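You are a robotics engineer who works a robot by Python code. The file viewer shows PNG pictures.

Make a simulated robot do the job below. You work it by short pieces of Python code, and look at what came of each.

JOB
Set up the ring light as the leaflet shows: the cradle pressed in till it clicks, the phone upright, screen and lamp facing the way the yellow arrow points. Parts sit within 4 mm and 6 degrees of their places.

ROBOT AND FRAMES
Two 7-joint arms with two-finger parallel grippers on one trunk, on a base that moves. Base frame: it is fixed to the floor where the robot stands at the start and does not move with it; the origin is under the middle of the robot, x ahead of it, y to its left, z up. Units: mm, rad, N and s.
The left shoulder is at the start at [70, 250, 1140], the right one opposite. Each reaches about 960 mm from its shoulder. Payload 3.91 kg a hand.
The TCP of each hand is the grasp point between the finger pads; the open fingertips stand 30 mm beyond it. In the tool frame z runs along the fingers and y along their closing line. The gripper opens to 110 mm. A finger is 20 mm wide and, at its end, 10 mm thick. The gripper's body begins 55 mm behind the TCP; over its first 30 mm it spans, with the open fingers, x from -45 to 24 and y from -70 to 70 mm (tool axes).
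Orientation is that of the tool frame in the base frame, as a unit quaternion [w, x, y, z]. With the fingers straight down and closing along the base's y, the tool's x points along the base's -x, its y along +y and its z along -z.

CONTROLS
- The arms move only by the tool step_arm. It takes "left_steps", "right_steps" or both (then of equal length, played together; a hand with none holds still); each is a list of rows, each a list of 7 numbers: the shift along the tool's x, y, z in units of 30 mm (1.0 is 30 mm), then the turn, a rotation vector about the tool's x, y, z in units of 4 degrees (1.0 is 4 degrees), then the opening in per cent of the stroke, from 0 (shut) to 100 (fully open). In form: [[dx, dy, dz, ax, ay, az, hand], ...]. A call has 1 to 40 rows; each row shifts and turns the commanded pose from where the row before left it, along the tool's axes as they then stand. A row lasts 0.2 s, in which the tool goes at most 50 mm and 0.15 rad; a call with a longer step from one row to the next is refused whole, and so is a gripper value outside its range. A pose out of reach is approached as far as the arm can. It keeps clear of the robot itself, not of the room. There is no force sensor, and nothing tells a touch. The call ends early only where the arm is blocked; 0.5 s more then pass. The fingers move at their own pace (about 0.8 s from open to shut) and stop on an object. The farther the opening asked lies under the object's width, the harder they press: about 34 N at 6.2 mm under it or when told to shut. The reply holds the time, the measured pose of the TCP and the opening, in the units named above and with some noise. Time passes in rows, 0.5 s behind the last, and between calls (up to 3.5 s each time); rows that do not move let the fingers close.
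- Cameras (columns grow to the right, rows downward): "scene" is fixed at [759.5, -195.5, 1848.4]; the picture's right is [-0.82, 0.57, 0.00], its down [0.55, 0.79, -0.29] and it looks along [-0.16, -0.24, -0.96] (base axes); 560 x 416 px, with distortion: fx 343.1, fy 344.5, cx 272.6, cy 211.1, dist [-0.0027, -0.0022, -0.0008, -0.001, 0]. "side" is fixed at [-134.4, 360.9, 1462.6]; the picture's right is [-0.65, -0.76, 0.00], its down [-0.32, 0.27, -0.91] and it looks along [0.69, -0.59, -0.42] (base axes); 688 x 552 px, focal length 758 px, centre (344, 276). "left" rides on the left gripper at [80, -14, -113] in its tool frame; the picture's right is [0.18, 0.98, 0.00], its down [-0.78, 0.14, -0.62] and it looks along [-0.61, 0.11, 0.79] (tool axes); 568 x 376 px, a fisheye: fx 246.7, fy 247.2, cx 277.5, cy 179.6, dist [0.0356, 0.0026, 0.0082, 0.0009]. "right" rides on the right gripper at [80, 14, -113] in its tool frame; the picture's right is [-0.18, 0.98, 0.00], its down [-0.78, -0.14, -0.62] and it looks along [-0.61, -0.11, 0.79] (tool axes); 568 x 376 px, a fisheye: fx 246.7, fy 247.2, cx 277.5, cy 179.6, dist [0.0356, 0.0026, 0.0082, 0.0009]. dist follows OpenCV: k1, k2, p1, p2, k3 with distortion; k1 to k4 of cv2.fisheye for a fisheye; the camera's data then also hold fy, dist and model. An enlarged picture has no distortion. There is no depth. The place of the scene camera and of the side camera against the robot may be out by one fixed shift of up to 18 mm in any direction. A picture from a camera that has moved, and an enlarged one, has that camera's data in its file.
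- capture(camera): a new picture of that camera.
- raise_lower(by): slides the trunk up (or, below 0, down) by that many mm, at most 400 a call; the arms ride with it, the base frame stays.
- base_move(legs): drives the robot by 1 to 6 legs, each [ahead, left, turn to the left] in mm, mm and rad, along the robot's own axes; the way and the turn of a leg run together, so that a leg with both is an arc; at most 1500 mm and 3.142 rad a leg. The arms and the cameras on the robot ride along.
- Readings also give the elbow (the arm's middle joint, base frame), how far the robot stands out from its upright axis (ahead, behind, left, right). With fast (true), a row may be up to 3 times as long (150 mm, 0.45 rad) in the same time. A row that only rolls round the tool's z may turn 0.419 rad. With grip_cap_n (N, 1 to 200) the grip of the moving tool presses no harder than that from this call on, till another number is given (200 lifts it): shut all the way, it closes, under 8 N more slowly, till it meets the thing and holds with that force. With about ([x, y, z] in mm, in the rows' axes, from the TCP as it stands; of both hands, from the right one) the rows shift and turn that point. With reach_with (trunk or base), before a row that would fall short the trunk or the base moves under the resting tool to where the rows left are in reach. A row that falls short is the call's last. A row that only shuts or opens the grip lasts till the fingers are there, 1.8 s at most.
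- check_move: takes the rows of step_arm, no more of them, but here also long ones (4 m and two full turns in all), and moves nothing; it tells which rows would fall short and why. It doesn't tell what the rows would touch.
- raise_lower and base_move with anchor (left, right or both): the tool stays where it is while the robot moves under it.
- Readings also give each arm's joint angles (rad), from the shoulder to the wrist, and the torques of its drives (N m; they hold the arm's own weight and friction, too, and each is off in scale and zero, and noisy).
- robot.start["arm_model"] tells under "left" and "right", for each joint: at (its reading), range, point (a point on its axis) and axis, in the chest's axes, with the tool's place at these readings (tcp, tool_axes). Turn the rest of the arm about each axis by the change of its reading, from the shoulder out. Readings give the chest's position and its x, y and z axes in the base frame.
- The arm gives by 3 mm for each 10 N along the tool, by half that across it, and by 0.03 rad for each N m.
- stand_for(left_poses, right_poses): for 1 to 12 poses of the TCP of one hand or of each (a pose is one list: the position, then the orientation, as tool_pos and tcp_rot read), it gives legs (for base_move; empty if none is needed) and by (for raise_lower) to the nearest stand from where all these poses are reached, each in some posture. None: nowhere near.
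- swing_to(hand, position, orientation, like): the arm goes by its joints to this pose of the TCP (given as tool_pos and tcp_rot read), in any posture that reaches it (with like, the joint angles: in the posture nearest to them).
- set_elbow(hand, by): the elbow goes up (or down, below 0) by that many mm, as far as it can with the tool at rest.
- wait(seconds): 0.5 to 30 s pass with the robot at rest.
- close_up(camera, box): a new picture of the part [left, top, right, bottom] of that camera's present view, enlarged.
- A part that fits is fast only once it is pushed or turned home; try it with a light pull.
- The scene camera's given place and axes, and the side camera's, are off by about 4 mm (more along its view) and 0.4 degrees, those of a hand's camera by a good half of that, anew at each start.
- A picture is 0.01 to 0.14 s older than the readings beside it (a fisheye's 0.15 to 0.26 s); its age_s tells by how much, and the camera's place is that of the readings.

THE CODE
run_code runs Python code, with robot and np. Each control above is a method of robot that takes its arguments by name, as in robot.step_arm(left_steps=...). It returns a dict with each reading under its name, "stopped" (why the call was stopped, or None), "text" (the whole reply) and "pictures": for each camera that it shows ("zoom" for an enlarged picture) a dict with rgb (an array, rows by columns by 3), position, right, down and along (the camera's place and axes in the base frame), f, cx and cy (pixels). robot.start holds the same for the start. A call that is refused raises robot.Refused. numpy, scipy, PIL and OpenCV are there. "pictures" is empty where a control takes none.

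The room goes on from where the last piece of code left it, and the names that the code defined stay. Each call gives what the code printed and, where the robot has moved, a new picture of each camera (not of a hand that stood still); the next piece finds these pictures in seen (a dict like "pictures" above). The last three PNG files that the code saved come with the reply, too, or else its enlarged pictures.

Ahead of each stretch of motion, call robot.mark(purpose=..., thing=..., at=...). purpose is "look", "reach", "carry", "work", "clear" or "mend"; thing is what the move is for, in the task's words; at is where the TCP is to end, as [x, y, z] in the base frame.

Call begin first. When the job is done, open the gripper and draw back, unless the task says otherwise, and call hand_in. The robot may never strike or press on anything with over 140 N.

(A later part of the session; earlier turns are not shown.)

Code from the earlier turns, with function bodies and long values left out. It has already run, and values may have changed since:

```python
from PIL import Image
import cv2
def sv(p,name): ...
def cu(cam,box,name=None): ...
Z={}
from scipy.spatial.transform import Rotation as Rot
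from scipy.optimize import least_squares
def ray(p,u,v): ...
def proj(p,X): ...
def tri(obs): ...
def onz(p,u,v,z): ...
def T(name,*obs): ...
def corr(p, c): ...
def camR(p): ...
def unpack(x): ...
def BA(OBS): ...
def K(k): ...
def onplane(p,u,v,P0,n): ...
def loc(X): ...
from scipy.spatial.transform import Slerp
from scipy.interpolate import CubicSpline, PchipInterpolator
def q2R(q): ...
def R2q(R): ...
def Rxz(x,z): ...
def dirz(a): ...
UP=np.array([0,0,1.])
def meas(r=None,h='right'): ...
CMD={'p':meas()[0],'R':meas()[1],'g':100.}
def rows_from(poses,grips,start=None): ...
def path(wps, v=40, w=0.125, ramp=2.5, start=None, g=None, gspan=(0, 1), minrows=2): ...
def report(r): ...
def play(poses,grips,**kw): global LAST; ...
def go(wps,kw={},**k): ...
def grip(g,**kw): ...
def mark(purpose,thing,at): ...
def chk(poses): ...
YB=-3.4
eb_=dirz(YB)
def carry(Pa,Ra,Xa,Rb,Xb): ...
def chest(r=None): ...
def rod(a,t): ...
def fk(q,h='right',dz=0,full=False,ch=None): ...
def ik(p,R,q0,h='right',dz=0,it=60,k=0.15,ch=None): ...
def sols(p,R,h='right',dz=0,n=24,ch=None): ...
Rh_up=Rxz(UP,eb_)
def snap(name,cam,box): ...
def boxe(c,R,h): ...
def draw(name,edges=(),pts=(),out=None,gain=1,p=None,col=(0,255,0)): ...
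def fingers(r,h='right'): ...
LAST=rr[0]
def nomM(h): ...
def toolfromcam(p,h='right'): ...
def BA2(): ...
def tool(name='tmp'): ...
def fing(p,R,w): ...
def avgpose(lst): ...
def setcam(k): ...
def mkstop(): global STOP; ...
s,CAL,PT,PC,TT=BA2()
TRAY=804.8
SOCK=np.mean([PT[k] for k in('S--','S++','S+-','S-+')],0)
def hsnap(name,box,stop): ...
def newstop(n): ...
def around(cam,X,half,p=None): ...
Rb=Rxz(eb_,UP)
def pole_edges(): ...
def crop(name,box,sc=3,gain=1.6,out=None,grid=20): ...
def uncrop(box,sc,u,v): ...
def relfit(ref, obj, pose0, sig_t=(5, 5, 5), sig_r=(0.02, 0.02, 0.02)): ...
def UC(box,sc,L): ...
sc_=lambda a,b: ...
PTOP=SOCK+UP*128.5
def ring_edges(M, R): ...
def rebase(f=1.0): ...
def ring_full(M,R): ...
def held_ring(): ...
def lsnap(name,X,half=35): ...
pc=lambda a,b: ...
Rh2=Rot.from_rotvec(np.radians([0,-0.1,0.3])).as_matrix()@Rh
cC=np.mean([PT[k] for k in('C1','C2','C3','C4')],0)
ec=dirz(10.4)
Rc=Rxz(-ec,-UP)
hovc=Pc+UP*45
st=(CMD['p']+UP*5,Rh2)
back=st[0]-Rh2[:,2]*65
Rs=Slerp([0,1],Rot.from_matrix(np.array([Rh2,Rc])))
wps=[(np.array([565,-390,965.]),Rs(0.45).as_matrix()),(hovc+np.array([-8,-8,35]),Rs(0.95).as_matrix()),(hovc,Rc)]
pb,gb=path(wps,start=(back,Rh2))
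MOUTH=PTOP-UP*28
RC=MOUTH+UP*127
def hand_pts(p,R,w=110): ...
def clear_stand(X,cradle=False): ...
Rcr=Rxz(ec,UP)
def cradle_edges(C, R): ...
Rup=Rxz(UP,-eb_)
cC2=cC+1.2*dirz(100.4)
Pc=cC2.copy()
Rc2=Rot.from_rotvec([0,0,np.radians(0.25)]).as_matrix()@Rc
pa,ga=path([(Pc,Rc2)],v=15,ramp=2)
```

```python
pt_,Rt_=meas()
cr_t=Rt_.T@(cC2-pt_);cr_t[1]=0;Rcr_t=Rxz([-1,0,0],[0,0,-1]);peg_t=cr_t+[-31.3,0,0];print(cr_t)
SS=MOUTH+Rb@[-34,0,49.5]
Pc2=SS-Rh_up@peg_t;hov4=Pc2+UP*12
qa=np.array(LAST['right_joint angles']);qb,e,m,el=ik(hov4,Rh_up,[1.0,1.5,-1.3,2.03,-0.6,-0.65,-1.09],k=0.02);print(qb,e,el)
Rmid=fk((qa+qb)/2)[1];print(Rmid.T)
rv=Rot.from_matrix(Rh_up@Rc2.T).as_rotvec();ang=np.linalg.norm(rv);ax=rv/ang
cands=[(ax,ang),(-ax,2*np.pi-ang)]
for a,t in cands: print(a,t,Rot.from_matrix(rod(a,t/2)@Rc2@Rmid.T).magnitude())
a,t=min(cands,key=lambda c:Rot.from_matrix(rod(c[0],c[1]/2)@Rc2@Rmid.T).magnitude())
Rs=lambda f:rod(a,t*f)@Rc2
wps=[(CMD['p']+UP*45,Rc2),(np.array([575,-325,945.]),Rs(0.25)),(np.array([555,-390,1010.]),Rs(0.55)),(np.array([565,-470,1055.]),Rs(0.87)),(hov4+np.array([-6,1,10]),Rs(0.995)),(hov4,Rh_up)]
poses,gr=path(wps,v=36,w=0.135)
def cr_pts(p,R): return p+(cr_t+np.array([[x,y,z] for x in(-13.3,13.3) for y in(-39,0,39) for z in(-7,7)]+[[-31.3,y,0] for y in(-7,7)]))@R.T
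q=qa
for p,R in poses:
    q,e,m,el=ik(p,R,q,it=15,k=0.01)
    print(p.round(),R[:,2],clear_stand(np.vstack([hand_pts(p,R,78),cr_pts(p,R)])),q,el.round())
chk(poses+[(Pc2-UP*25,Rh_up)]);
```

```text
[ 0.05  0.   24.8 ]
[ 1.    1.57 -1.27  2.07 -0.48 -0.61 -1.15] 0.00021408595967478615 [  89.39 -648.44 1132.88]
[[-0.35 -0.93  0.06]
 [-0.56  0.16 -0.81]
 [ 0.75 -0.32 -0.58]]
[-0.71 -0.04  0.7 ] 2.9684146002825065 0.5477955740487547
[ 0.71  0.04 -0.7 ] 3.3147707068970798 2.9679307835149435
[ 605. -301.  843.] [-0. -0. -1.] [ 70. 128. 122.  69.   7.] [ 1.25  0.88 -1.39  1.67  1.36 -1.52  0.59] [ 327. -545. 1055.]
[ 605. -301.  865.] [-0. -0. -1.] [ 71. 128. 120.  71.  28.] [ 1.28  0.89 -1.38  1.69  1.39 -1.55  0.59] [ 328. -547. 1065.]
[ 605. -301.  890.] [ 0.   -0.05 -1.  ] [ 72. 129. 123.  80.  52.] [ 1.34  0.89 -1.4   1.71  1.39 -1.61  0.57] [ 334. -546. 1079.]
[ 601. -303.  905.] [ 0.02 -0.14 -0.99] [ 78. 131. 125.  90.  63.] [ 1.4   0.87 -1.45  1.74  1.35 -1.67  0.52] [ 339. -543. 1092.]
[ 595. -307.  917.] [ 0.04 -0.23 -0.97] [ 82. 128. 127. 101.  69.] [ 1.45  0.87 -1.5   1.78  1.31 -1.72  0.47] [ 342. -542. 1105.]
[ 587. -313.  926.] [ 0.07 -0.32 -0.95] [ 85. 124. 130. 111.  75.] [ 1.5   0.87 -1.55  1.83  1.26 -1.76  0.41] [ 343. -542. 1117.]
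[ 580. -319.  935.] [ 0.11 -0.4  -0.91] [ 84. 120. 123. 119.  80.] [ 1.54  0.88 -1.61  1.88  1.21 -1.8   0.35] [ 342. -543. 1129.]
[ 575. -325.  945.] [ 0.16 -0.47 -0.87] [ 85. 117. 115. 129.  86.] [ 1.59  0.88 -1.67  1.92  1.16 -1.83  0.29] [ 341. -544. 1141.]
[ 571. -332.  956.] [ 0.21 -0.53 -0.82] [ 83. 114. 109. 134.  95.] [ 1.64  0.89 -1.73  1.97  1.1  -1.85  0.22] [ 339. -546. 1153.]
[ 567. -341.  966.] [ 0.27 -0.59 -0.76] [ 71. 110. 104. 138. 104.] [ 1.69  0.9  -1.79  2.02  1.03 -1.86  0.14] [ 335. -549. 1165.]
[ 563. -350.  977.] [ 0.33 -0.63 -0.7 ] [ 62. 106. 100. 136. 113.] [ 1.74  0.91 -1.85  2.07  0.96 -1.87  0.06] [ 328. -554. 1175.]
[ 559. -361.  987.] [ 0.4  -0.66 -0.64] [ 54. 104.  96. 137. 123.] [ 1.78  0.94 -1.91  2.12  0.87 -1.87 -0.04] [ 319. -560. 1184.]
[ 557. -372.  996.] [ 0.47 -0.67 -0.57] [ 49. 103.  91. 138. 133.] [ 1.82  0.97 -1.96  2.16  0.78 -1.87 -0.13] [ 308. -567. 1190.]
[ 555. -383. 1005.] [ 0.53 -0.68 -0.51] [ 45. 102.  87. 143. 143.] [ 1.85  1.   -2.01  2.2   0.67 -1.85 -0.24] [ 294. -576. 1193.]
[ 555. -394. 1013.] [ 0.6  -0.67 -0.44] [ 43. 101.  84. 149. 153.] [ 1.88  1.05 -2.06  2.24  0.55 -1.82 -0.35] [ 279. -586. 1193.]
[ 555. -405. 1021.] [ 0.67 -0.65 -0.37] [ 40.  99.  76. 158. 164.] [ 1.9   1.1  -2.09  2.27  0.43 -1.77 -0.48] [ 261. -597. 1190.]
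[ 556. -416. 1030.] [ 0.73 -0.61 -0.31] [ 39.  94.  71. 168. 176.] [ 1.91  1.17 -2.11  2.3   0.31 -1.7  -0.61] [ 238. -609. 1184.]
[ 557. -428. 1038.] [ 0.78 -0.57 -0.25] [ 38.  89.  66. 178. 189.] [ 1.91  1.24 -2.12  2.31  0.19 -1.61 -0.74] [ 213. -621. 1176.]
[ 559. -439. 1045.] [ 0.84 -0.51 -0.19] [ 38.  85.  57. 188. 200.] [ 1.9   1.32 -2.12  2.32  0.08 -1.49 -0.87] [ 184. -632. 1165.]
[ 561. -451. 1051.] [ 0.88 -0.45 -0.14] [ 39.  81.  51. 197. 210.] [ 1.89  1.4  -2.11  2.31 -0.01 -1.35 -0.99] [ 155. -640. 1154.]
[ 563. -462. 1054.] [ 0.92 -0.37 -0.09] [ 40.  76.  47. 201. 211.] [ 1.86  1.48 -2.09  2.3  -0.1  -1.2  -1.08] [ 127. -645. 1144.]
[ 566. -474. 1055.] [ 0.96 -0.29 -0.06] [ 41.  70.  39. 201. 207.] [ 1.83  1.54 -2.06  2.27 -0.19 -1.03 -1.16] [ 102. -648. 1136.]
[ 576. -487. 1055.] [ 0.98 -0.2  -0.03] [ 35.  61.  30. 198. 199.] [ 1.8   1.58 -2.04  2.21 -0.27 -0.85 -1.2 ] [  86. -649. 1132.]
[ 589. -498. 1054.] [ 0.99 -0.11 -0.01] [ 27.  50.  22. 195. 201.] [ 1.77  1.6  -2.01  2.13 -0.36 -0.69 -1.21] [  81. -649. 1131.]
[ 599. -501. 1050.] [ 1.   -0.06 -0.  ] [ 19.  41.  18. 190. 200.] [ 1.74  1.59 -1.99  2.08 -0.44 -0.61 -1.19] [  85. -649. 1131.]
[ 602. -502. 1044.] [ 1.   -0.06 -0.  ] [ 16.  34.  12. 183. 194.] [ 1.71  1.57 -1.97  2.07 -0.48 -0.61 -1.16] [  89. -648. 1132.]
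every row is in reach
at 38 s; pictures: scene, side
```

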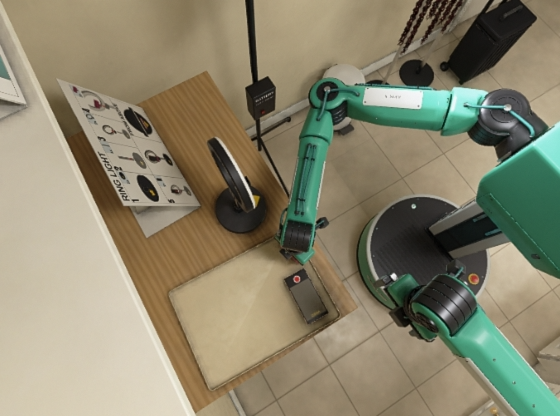

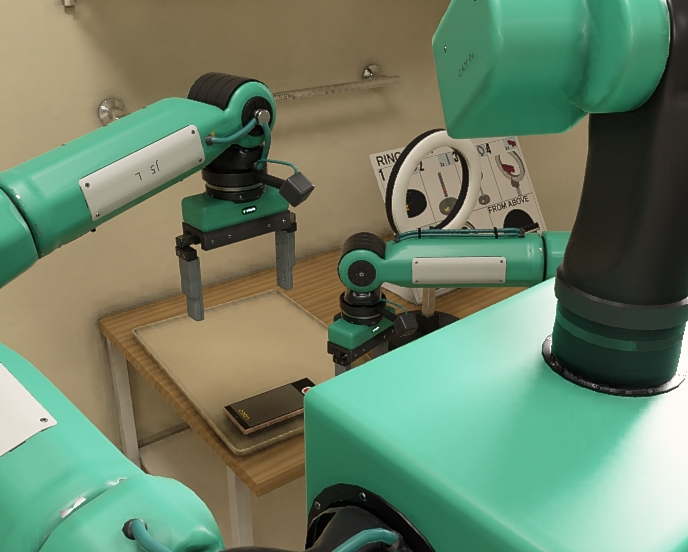

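```python
def swingtwist(Ra,Rb_,sign=None):
    za,zb=Ra[:,2],Rb_[:,2];ax=np.cross(za,zb);an=np.arctan2(np.linalg.norm(ax),za@zb);ax/=np.linalg.norm(ax)
    D=(rod(ax,an)@Ra).T@Rb_;tw=np.arctan2(D[1,0],D[0,0])
    if sign and tw*sign<0: tw+=sign*2*np.pi
    return (lambda f:rod(ax,an*f)@Ra@rod([0,0,1],tw*f)),tw
Rs,tw=swingtwist(Rc2,Rh_up);print(tw,Rs(.5).T)
fs=[.12,.25,.4,.55,.7,.87]
pp=PchipInterpolator([0,.25,.55,.87,1],[CMD['p']+UP*45,[585,-330,945],[565,-400,1010],[570,-478,1055],hov4+np.array([-6,1,10])])
wps=[(CMD['p']+UP*45,Rc2)]+[(pp(f),Rs(f)) for f in fs]+[(pp(1),Rs(.995)),(hov4,Rh_up)]
poses,gr=path(wps,v=36,w=0.14)
q=qa;mn=[]
for p,R in poses:
    q,e,m,el=ik(p,R,q,it=15,k=0.01);c=clear_stand(np.vstack([hand_pts(p,R,78),cr_pts(p,R)]));mn.append(c)
    print(p.round(),c,q)
r=chk(poses+[(Pc2-UP*25,Rh_up)])
if 'every row' in r['text'] and np.array(mn)[2:-2].min()>15:
    mark('carry','cradle',hov4);play(poses,gr)
    newstop('R14')
    def held_cr():
        p,R=meas();return p+R@cr_t,R@Rcr_t
    hsnap('p1',[235,130,335,215],'R14');snap('p2','scene',around('scene',SS+UP*20,46));snap('p3','side',around('side',SS+UP*10,57))
    for n in('p1','p2','p3'): draw(n,cradle_edges(*held_cr())+ring_edges(MOUTH,Rup),gain=1.5)
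```

```text
-2.89637389368459 [[ 0.03 -1.    0.09]
 [-0.71 -0.08 -0.7 ]
 [ 0.71 -0.04 -0.71]]
[ 605. -301.  843.] [ 70. 128. 122.  69.   7.] [ 1.25  0.88 -1.39  1.67  1.36 -1.52  0.59]
[ 605. -301.  864.] [ 71. 128. 120.  71.  28.] [ 1.28  0.89 -1.38  1.69  1.39 -1.55  0.59]
[ 605. -301.  889.] [ 69. 127. 120.  79.  51.] [ 1.33  0.91 -1.38  1.72  1.39 -1.57  0.56]
[ 601. -305.  900.] [ 67. 123. 117.  84.  61.] [ 1.34  0.94 -1.39  1.78  1.36 -1.54  0.46]
[ 597. -310.  909.] [ 66. 119. 112.  89.  68.] [ 1.36  0.98 -1.4   1.84  1.33 -1.5   0.36]
[ 593. -315.  919.] [ 67. 116. 109.  98.  75.] [ 1.37  1.02 -1.4   1.89  1.29 -1.47  0.26]
[ 590. -320.  930.] [ 70. 114. 106. 108.  82.] [ 1.39  1.05 -1.41  1.94  1.24 -1.44  0.16]
[ 587. -326.  940.] [ 65. 113. 104. 118.  89.] [ 1.4   1.09 -1.41  1.98  1.21 -1.4   0.06]
[ 583. -333.  950.] [ 61. 115. 104. 127.  96.] [ 1.41  1.13 -1.42  2.03  1.16 -1.37 -0.05]
[ 580. -342.  960.] [ 60. 114. 106. 131. 102.] [ 1.42  1.17 -1.42  2.07  1.11 -1.34 -0.15]
[ 576. -351.  969.] [ 61. 110. 110. 130. 109.] [ 1.43  1.22 -1.42  2.11  1.07 -1.3  -0.26]
[ 573. -361.  979.] [ 57. 107. 108. 129. 116.] [ 1.43  1.27 -1.42  2.14  1.03 -1.25 -0.38]
[ 570. -371.  988.] [ 49. 105. 102. 128. 124.] [ 1.44  1.31 -1.42  2.17  0.98 -1.21 -0.49]
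[ 567. -381.  996.] [ 41. 101.  96. 129. 131.] [ 1.44  1.35 -1.43  2.2   0.92 -1.17 -0.59]
[ 565. -392. 1004.] [ 36.  98.  90. 133. 137.] [ 1.43  1.4  -1.43  2.22  0.87 -1.11 -0.71]
[ 565. -403. 1012.] [ 33.  93.  80. 137. 145.] [ 1.43  1.44 -1.43  2.23  0.82 -1.05 -0.82]
[ 565. -413. 1021.] [ 32.  86.  69. 143. 153.] [ 1.42  1.47 -1.43  2.24  0.75 -1.   -0.91]
[ 565. -424. 1029.] [ 33.  79.  56. 151. 163.] [ 1.41  1.5  -1.43  2.24  0.69 -0.94 -1.01]
[ 566. -435. 1036.] [ 36.  71.  44. 159. 172.] [ 1.4   1.54 -1.43  2.24  0.62 -0.87 -1.1 ]
[ 566. -445. 1041.] [ 38.  68.  37. 168. 182.] [ 1.39  1.57 -1.44  2.24  0.53 -0.82 -1.16]
[ 567. -455. 1047.] [ 40.  68.  38. 178. 192.] [ 1.37  1.59 -1.44  2.24  0.42 -0.77 -1.21]
[ 568. -465. 1052.] [ 42.  66.  34. 188. 203.] [ 1.36  1.61 -1.45  2.23  0.31 -0.71 -1.25]
[ 569. -474. 1055.] [ 43.  65.  33. 197. 208.] [ 1.34  1.63 -1.47  2.21  0.17 -0.65 -1.27]
[ 572. -483. 1055.] [ 43.  63.  33. 198. 202.] [ 1.32  1.64 -1.48  2.19  0.   -0.62 -1.25]
[ 580. -492. 1055.] [ 38.  58.  27. 196. 199.] [ 1.31  1.63 -1.5   2.16 -0.17 -0.61 -1.23]
[ 590. -499. 1054.] [ 28.  49.  21. 194. 202.] [ 1.29  1.61 -1.52  2.12 -0.34 -0.6  -1.2 ]
[ 599. -501. 1050.] [ 19.  41.  18. 190. 200.] [ 1.28  1.59 -1.53  2.08 -0.44 -0.6  -1.17]
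[ 602. -502. 1044.] [ 16.  34.  11. 183. 194.] [ 1.26  1.57 -1.53  2.07 -0.48 -0.61 -1.15]
every row is in reach
t 44.2 stopped None pos [ 602.6 -503.3 1042. ] err [ 0.39 -1.54 -1.73] roterr deg [0.57 0.15 0.08] w 77.4
  q [1.239, 1.578, -1.503, 2.079, -0.468, -0.618, -1.157] elbow [85.4, -651.9, 1132.3] tau [10.01, 6.05, 8.9, 1.28, -0.53, -0.2, -0.42] chest [4.4, -2.3, 1137.7]
at 44 s; pictures: scene, right, side, p1.png, p2.png, p3.png
```

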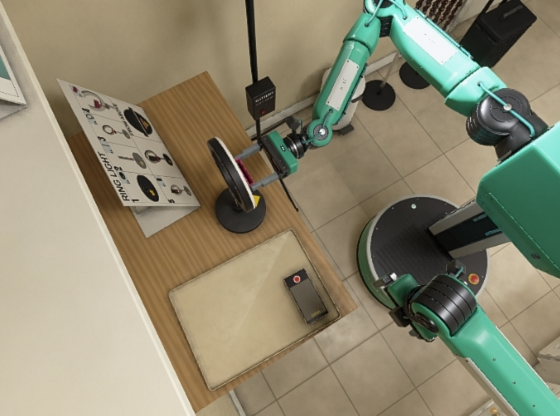

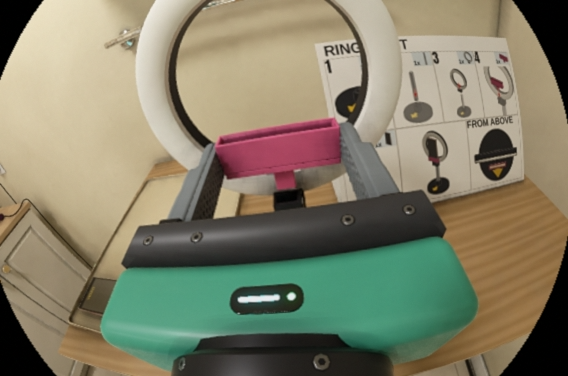

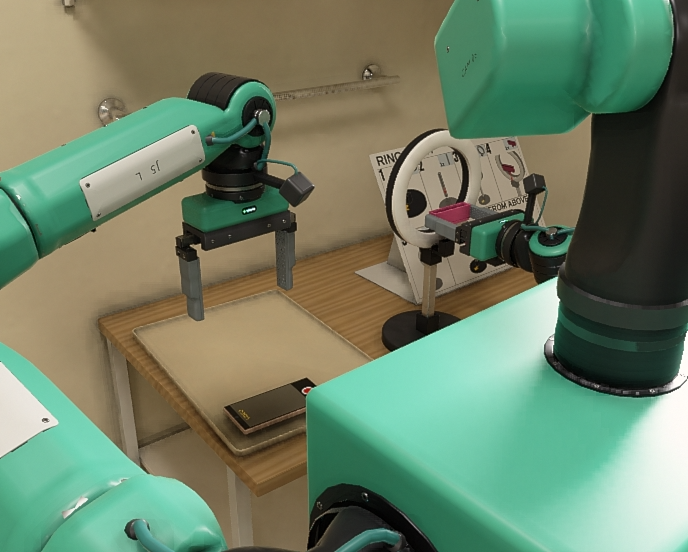

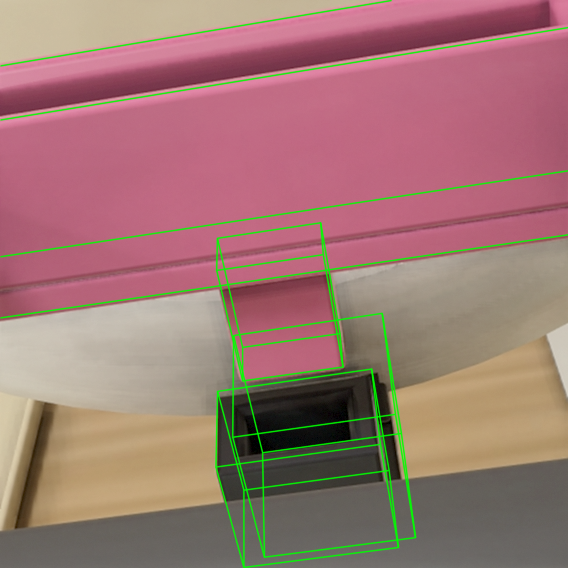

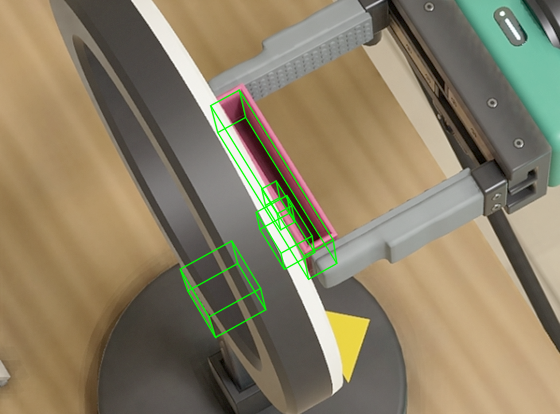

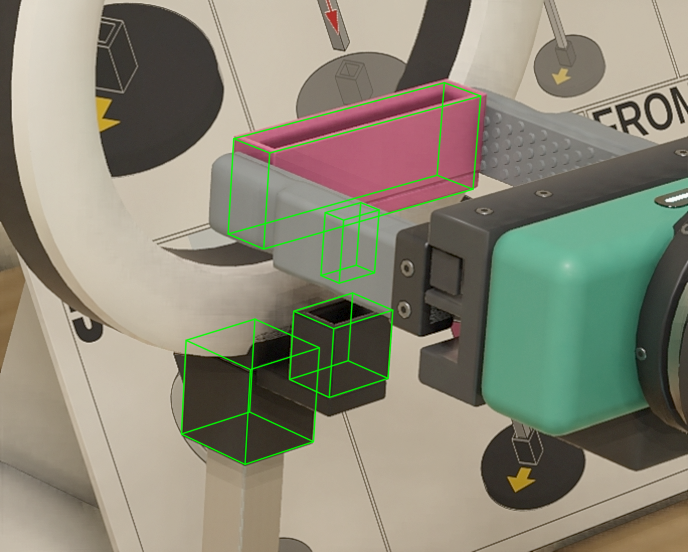

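```python
crop('p1',(190,250,410,500),3,gain=1.7);crop('p3',(220,60,500,350),3,gain=1.7);crop('p2',(195,70,355,290),4,gain=1.3)
```

```text
at 44 s; pictures: p1c.png, p3c.png, p2c.png
```

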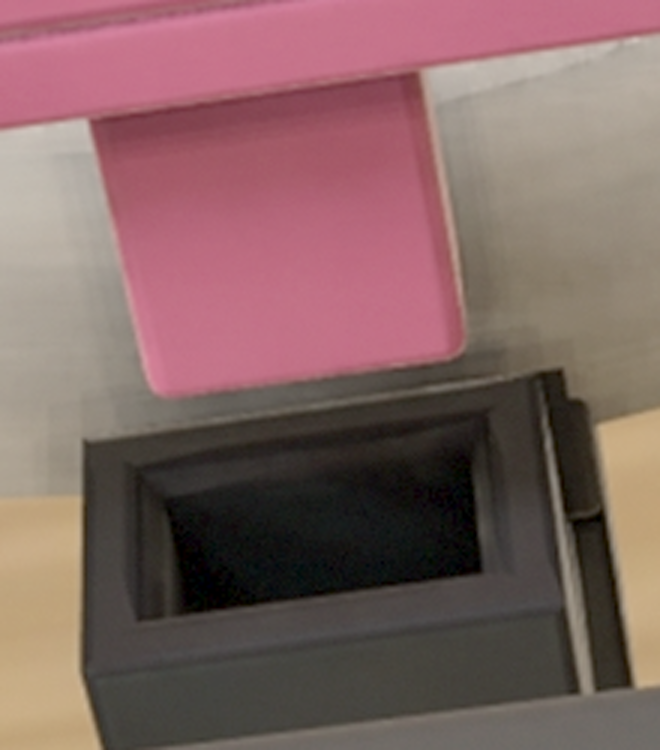

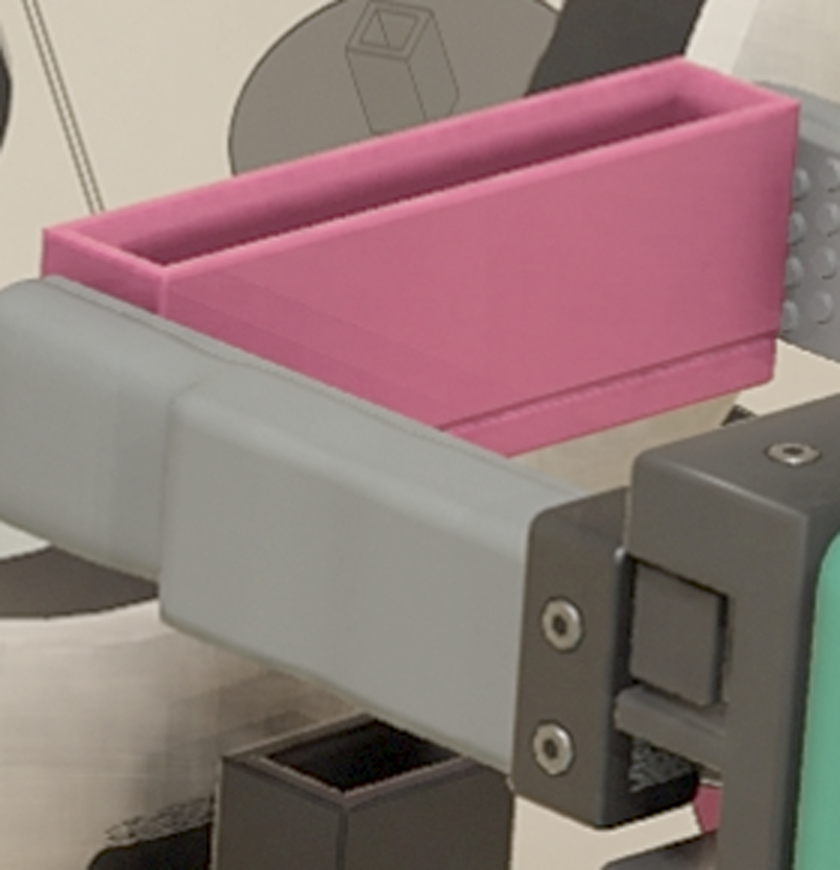

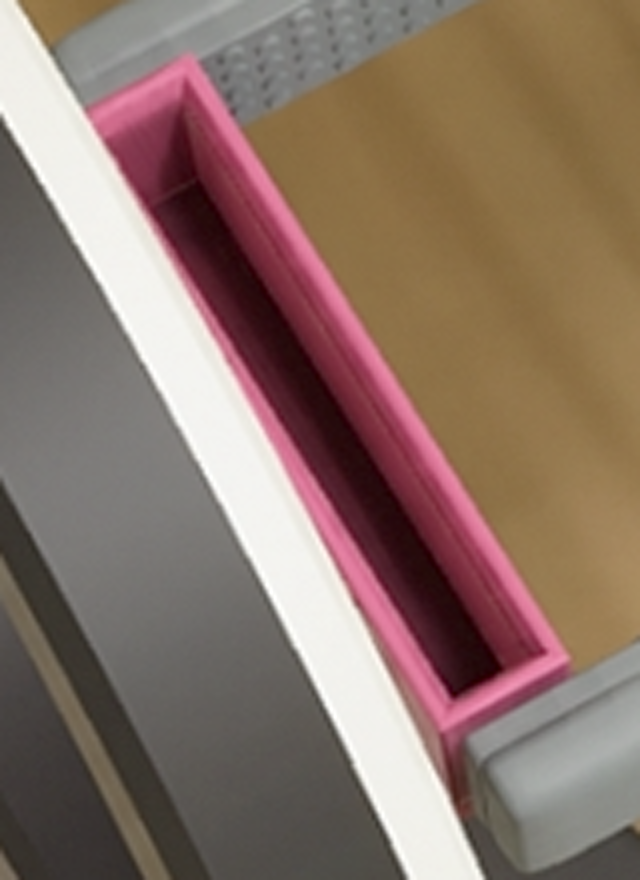

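```python
b1,b2,b3=(190,250),(195,70),(220,60)
so={'p1':UC(b1,3,[((1,1),84,441),((1,-1),537,374),((-1,-1),564,607),((-1,1),85,673)]),'p3':UC(b3,3,[((1,1),221,757),((-1,1),345,806)])}
co={'p3':UC(b3,3,[((1,1,1),44,229),((1,-1,1),683,57),((-1,-1,1),800,101),((-1,1,1),165,273)]),
    'p2':UC(b2,4,[((-1,-1,1),192,54),((-1,1,1),570,661),((1,1,1),442,725),((1,-1,1),87,112)])}
po=UC(b1,3,[((-1,1),153,400),((-1,-1),468,354)])
o3o=[((1,1),124,218),((1,-1),432,168),((-1,1),113,245),((-1,-1),444,193)]
C0=held_cr()[0]
def res(x,show=False):
    S=SS+x[:3];RS=Rot.from_rotvec([0,0,x[3]]).as_matrix()@Rb;C=C0+x[4:7];RC_=Rot.from_rotvec(x[7:10]).as_matrix()@Rb
    hx,hy,hz,px,py,pl=np.array([7,38.8,13.3,3.5,6.6,31.3])+x[10:16]
    q=K('p1');q['position']=q['position']+x[16:19];P={'p1':q,'p2':K('p2'),'p3':K('p3')};r=[]
    for k in so:
        for (a,b),u,v in so[k]: r.extend(proj(P[k],S+RS@[7.7*a,11*b,0])[0]-(u,v))
    for k in co:
        for (a,b,c),u,v in co[k]: r.extend(proj(P[k],C+RC_@[hx*a,hy*b,hz*c])[0]-(u,v))
    for (a,b),u,v in po: r.extend(proj(q,C+RC_@[px*a,py*b,-pl])[0]-(u,v))
    tip=C+RC_@[0,0,-pl]
    if show: print('socket',S,'yaw',np.degrees(x[3]),'tip-socket',tip-S,'rot',np.degrees(x[7:10]),'dims',hx,hy,hz,px,py,pl,'hand',x[16:19],'\n',np.round(r,1));return S,C,RC_
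    return np.r_[r,x[:3]/1.5,x[3]/.015,x[4:7]/3,x[7:10]/.012,x[10:16]/.3,x[16:19]/2,(x[16:19]-x[4:7])/.7]
s=least_squares(res,np.zeros(19));SS2,Cc,RCc=res(s.x,True)
```

```text
socket [ 626.62 -503.11 1000.32] yaw 0.24836015958460744 tip-socket [-0.87 -1.58 12.05] rot [ 0.12 -0.28 -0.42] dims 7.130107431883741 38.7675518888079 13.124267022881085 3.4170643523791835 6.900216939959041 31.183645355304918 hand [-1.42 -0.2   1.99] 
 [-0.3  1.2  1.   1.2  1.1 -1.7 -1.8 -0.9  0.7 -0.2 -0.5  0.9  2.6 -0.9  2.1 -0.8  1.  -1.  -0.3 -0.   1.3  2.1 -0.6  1.5  0.7  2.1 -2.7  3.5  0.2 -0.3 -0.1
  0.5]
at 44 s; pictures: none, as the robot has not moved
```

```python
p0=CMD['p'].copy();pm0=meas()[0];tau0=np.array(LAST['right_joint torques']);q0=np.array(LAST['right_joint angles'])
Rk=Rot.from_rotvec(np.radians([-0.25,0.1,0.5])).as_matrix()@Rh_up
dd=np.array([0.9,1.4,0])+(Rh_up-Rk)@peg_t
tg=p0+dd-UP*(12+18+1)
mark('carry','cradle',tg)
go([(p0+dd-UP*6,Rk),(tg,Rk)],v=4.5,ramp=2)
print('moved',meas()[0]-pm0)
def force(tau_ref):
    P,Q,pts,axs=fk(LAST['right_joint angles'],full=True);X=P+Q@[0,0,24]
    J=np.cross(axs,X-pts)/1000;d=np.array(LAST['right_joint torques'])-tau_ref
    return -np.linalg.lstsq(J,d,rcond=None)[0]
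print('force',force(tau0))
newstop('R15')
hsnap('q1',[235,130,335,215],'R15');snap('q3','side',around('side',SS+UP*10,57));lsnap('q4',SS+UP*10,40)
CS=SS2+UP*13.2;Rcs=Rxz(-UP,-eb_)
for n in('q1','q3','q4'): draw(n,cradle_edges(CS,Rcs)[:12],gain=1.5)
```

```text
t 46.5 stopped None pos [ 602.4 -502.5 1014.2] err [-0.75 -2.06  1.43] roterr deg [ 0.24 -0.42 -0.34] w 77.4
  q [1.189, 1.553, -1.532, 2.053, -0.607, -0.648, -1.047] elbow [95.5, -651.2, 1129.2] tau [7.68, 6.63, 6.0, 1.65, -0.11, 0.2, -0.33] chest [3.1, -1.9, 1136.5]
moved [ -0.2   0.8 -27.8]
force [ 4.04 -0.01  3.87]
at 47 s; pictures: scene, right, side, q1.png, q3.png, q4.png
```

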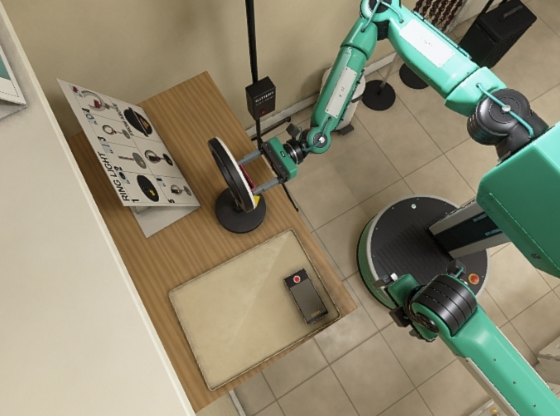

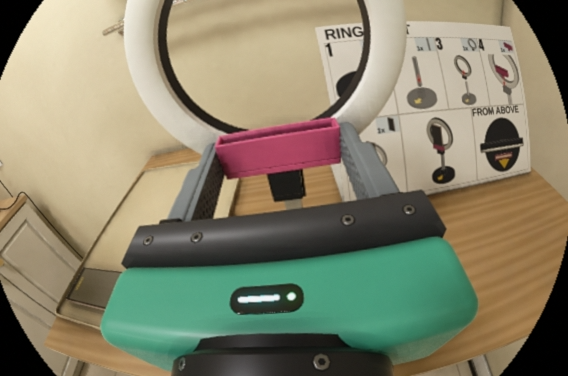

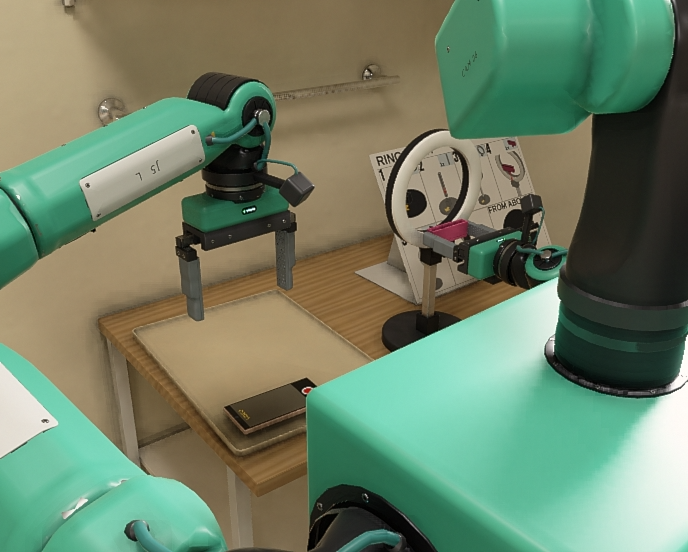

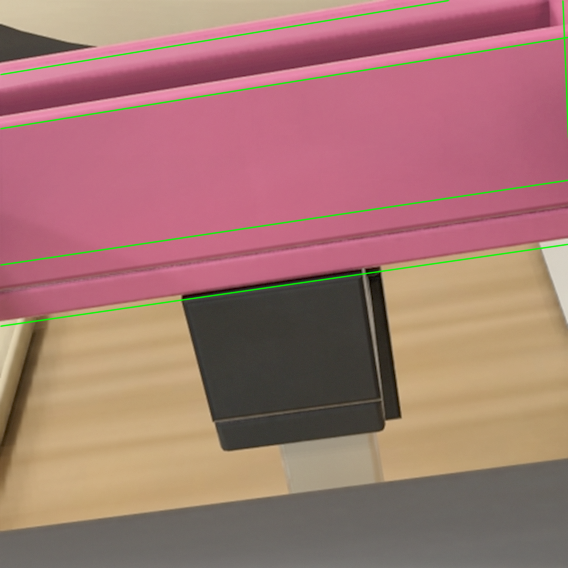

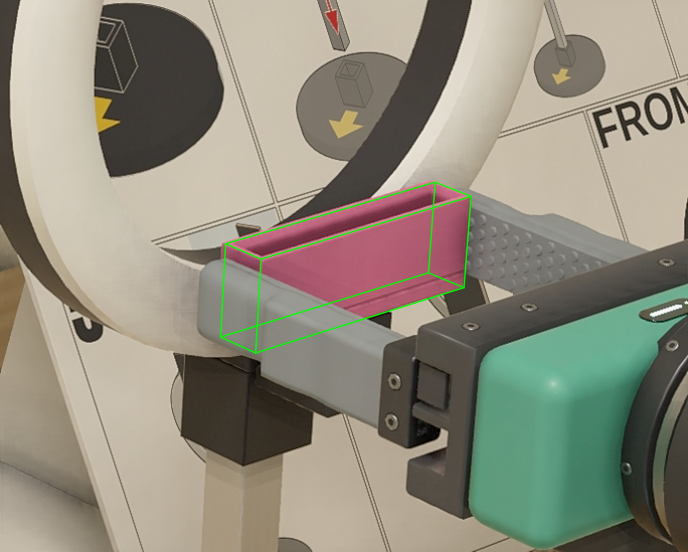

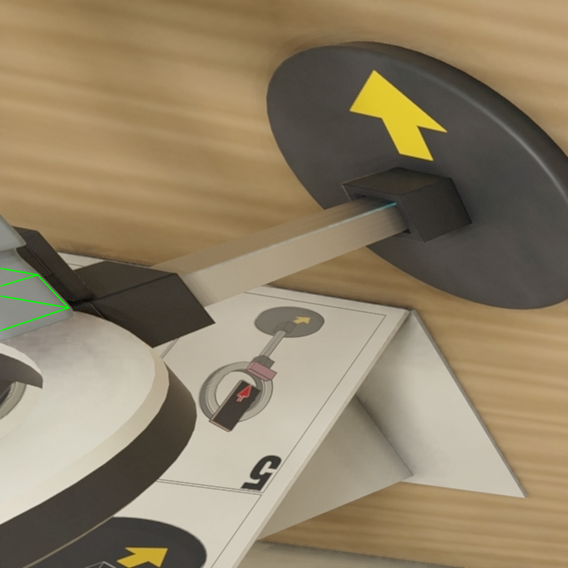

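```python
base_cmd=(CMD['p'].copy(),CMD['R'].copy());pm1=meas()[0]
def pressed(d):
    # command d mm deeper, nose down a little about the cradle to offset the wrist's give
    R=rod(dirz(YB+90),np.radians(0.12*d))@base_cmd[1]
    return base_cmd[0]+(base_cmd[1]-R)@cr_t-UP*d,R
mark('work','cradle',pressed(10)[0])
go([pressed(10)],v=2,ramp=1)
print('moved',meas()[0]-pm1,'cradle',held_cr()[0],'force',force(tau0))
newstop('R16')
hsnap('q5',[235,130,335,215],'R16');snap('q6','side',around('side',SS+UP*10,57))
for n in('q5','q6'): draw(n,cradle_edges(CS,Rcs)[:12] if n=='q6' else [],gain=1.5)
a=np.hstack([Z['q1']['rgb'][230:470,160:420],Z['q5']['rgb'][230:470,160:420]]);a=(255*(a/255.)**(1/1.9)).astype(np.uint8)
Image.fromarray(cv2.resize(a,None,fx=2,fy=2,interpolation=cv2.INTER_CUBIC)).save('cmp.png')
```

```text
t 47.9 stopped None pos [ 603.2 -501.9 1012.7] err [ 0.04 -1.46  9.41] roterr deg [-0.08 -1.7  -0.42] w 77.4
  q [1.182, 1.546, -1.531, 2.046, -0.616, -0.653, -1.044] elbow [96.5, -649.0, 1125.8] tau [0.98, 5.11, -0.95, -0.39, 1.47, 1.64, -0.42] chest [1.4, -2.1, 1136.9]
moved [ 0.8  0.6 -1.5] cradle [ 627.96 -503.34 1012.93] force [-0.43  1.35 17.19]
at 48 s; pictures: scene, right, side, q5.png, q6.png, cmp.png
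```

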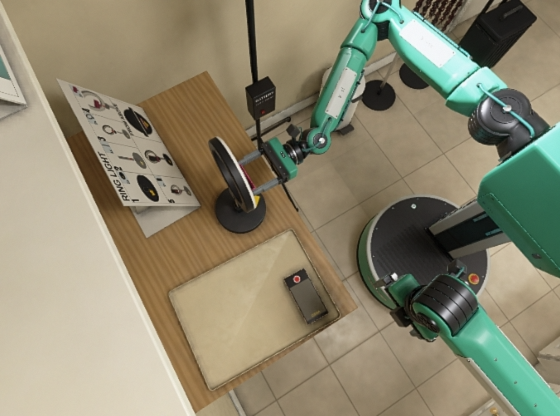

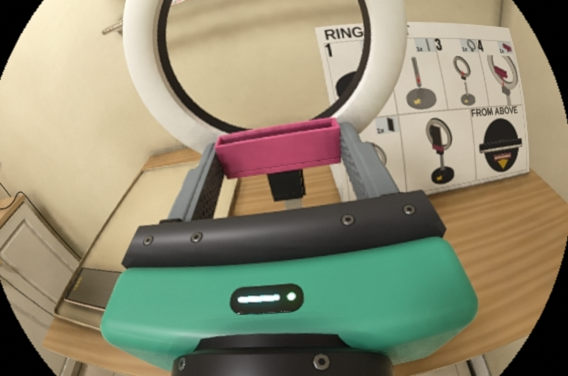

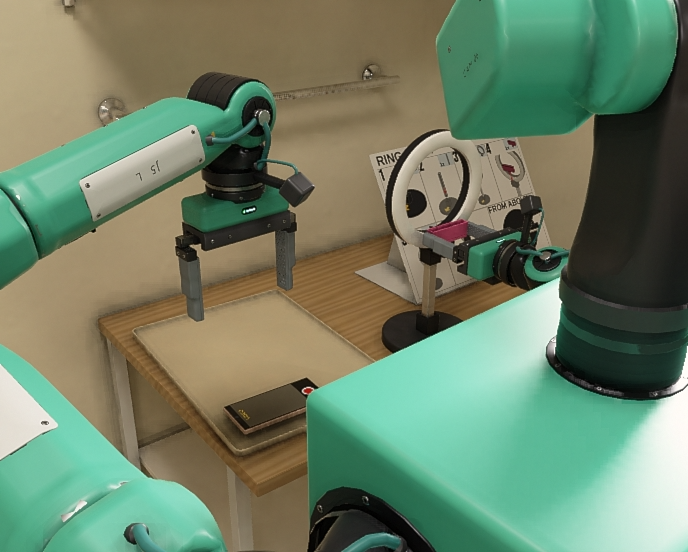

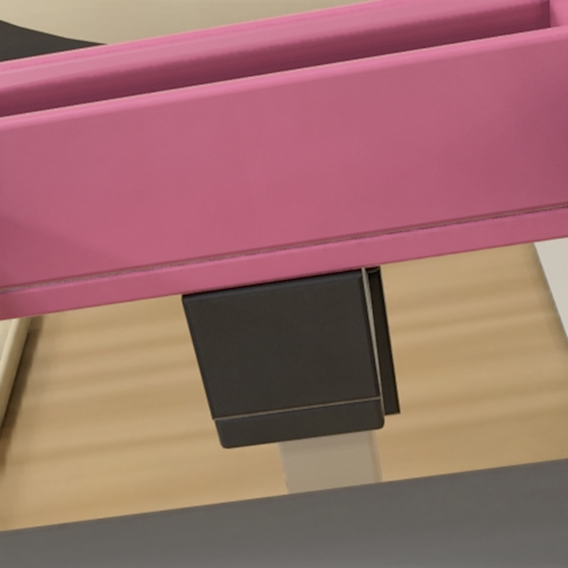

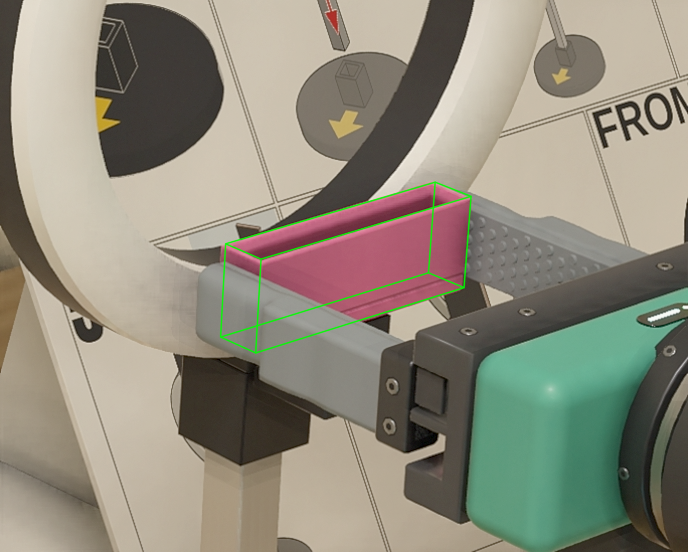

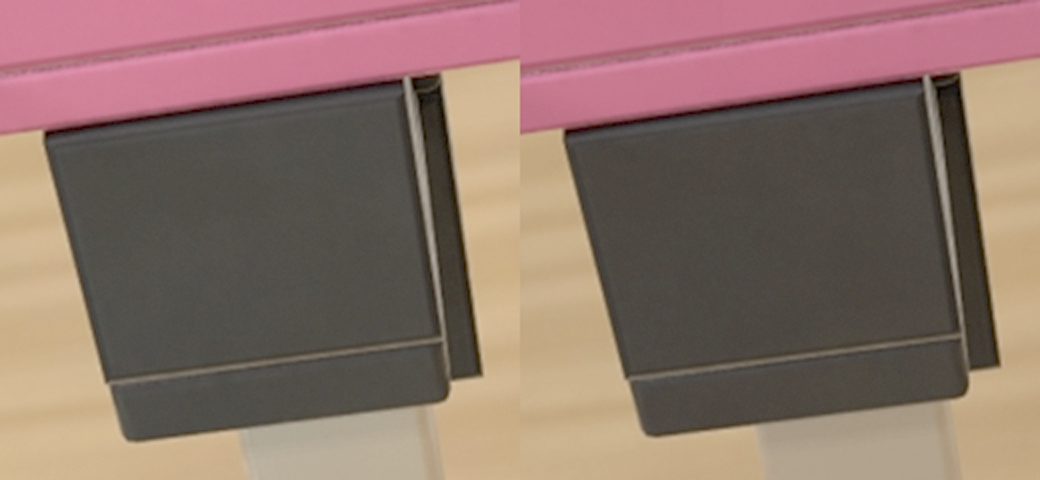

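```python
mark('work','cradle',pressed(21)[0])
go([pressed(21)],v=2.5,ramp=1)
print('moved',meas()[0]-pm1,'cradle',held_cr()[0],'force',force(tau0))
newstop('R17')
hsnap('q7',[235,130,335,215],'R17');snap('q8','side',around('side',SS+UP*10,57))
draw('q8',cradle_edges(CS,Rcs)[:12],gain=1.5)
def cmp(names,box=(160,230,420,470),sc=2):
    l,t,r,b=box;a=np.hstack([Z[n]['rgb'][t:b,l:r] for n in names]);a=(255*(a/255.)**(1/1.9)).astype(np.uint8)
    Image.fromarray(cv2.resize(a,None,fx=sc,fy=sc,interpolation=cv2.INTER_CUBIC)).save('cmp.png')
cmp(['q5','q7'])
```

```text
t 49.4 stopped None pos [ 602.2 -500.5 1010.8] err [-0.98 -0.06 17.94] roterr deg [-0.38 -2.44 -0.17] w 77.7
  q [1.175, 1.545, -1.531, 2.039, -0.609, -0.642, -1.051] elbow [96.9, -650.3, 1128.1] tau [-6.56, 2.59, -8.66, -1.79, 3.27, 3.2, -0.44] chest [-0.6, 0.5, 1136.9]
moved [-0.2  2.  -3.4] cradle [ 626.97 -501.83 1010.78] force [-5.07  1.47 32.02]
at 49 s; pictures: scene, right, side, q8.png, cmp.png
```

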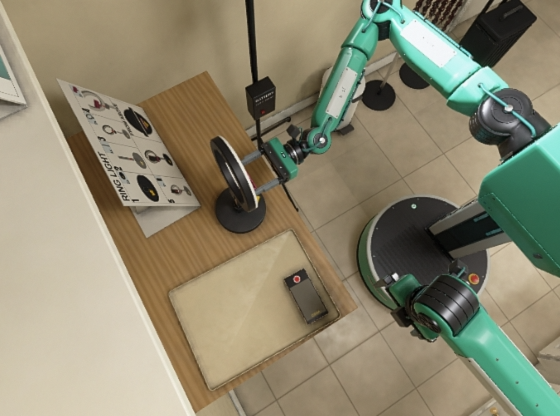

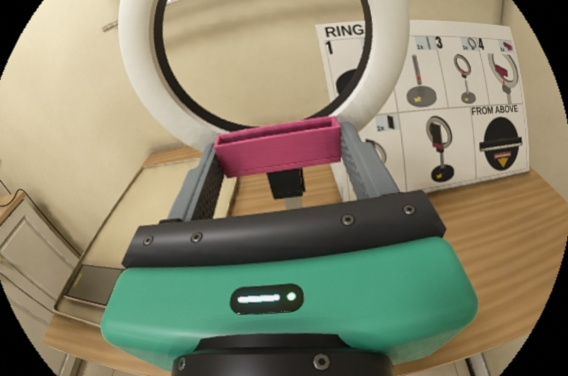

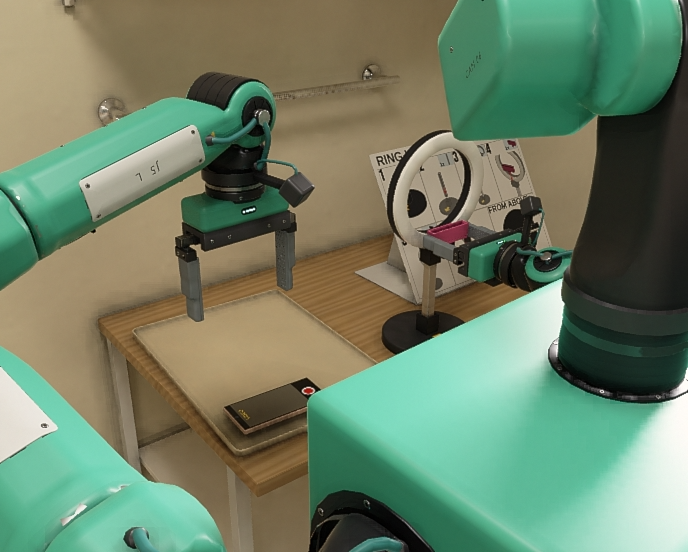

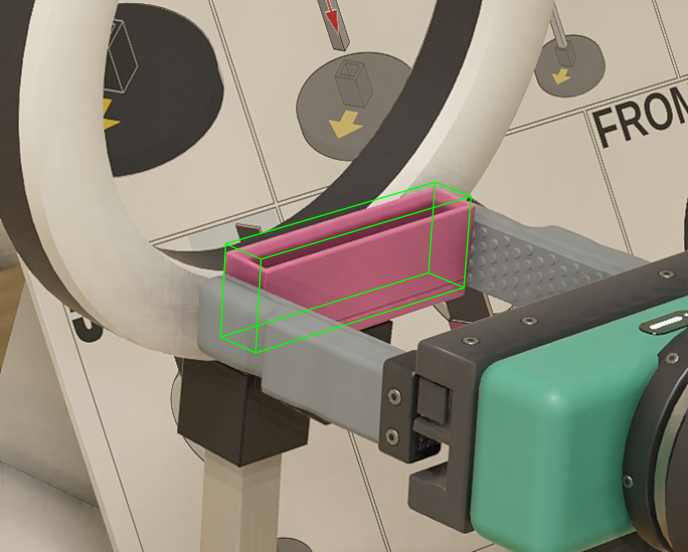

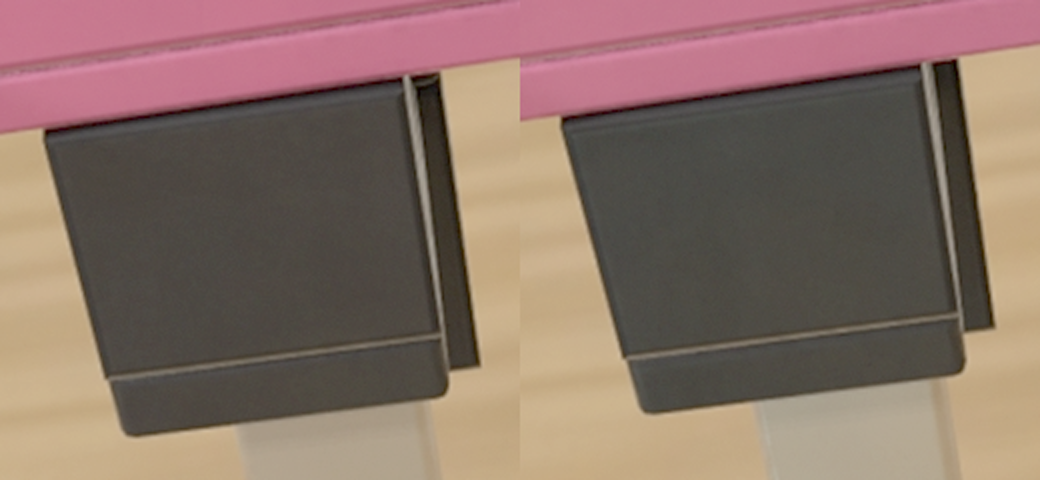

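```python
pull=(base_cmd[0]+UP*7.5,base_cmd[1])
mark('work','cradle',pull[0])
go([pressed(0),pull],v=4,ramp=1.5)
print('moved',meas()[0]-pm1,'cradle',held_cr()[0],'force',force(tau0))
newstop('R18')
hsnap('q9',[235,130,335,215],'R18');snap('q10','side',around('side',SS+UP*10,57));snap('q11','side',around('side',SOCK+UP*60,80))
draw('q10',cradle_edges(CS,Rcs)[:12]+ring_edges(MOUTH,Rup)[:12],gain=1.5)
draw('q11',boxe(PTOP-UP*80,Rb,[7.5,7.5,80])+boxe(SOCK-UP*16,Rb,[14,14,16]),gain=1.5)
cmp(['q5','q9'])
```

```text
t 51.6 stopped None pos [ 603.  -501.7 1017.6] err [-0.15 -1.26 -2.67] roterr deg [ 0.35  0.71 -0.1 ] w 77.7
  q [1.189, 1.562, -1.508, 2.061, -0.543, -0.627, -1.1] elbow [92.2, -649.6, 1130.6] tau [11.86, 7.35, 10.8, 1.39, -1.15, -0.62, -0.37] chest [4.7, -2.5, 1136.4]
moved [0.6 0.8 3.4] cradle [ 627.77 -503.   1017.3 ] force [ 2.33  0.66 -3.9 ]
at 52 s; pictures: scene, right, side, q10.png, q11.png, cmp.png
```

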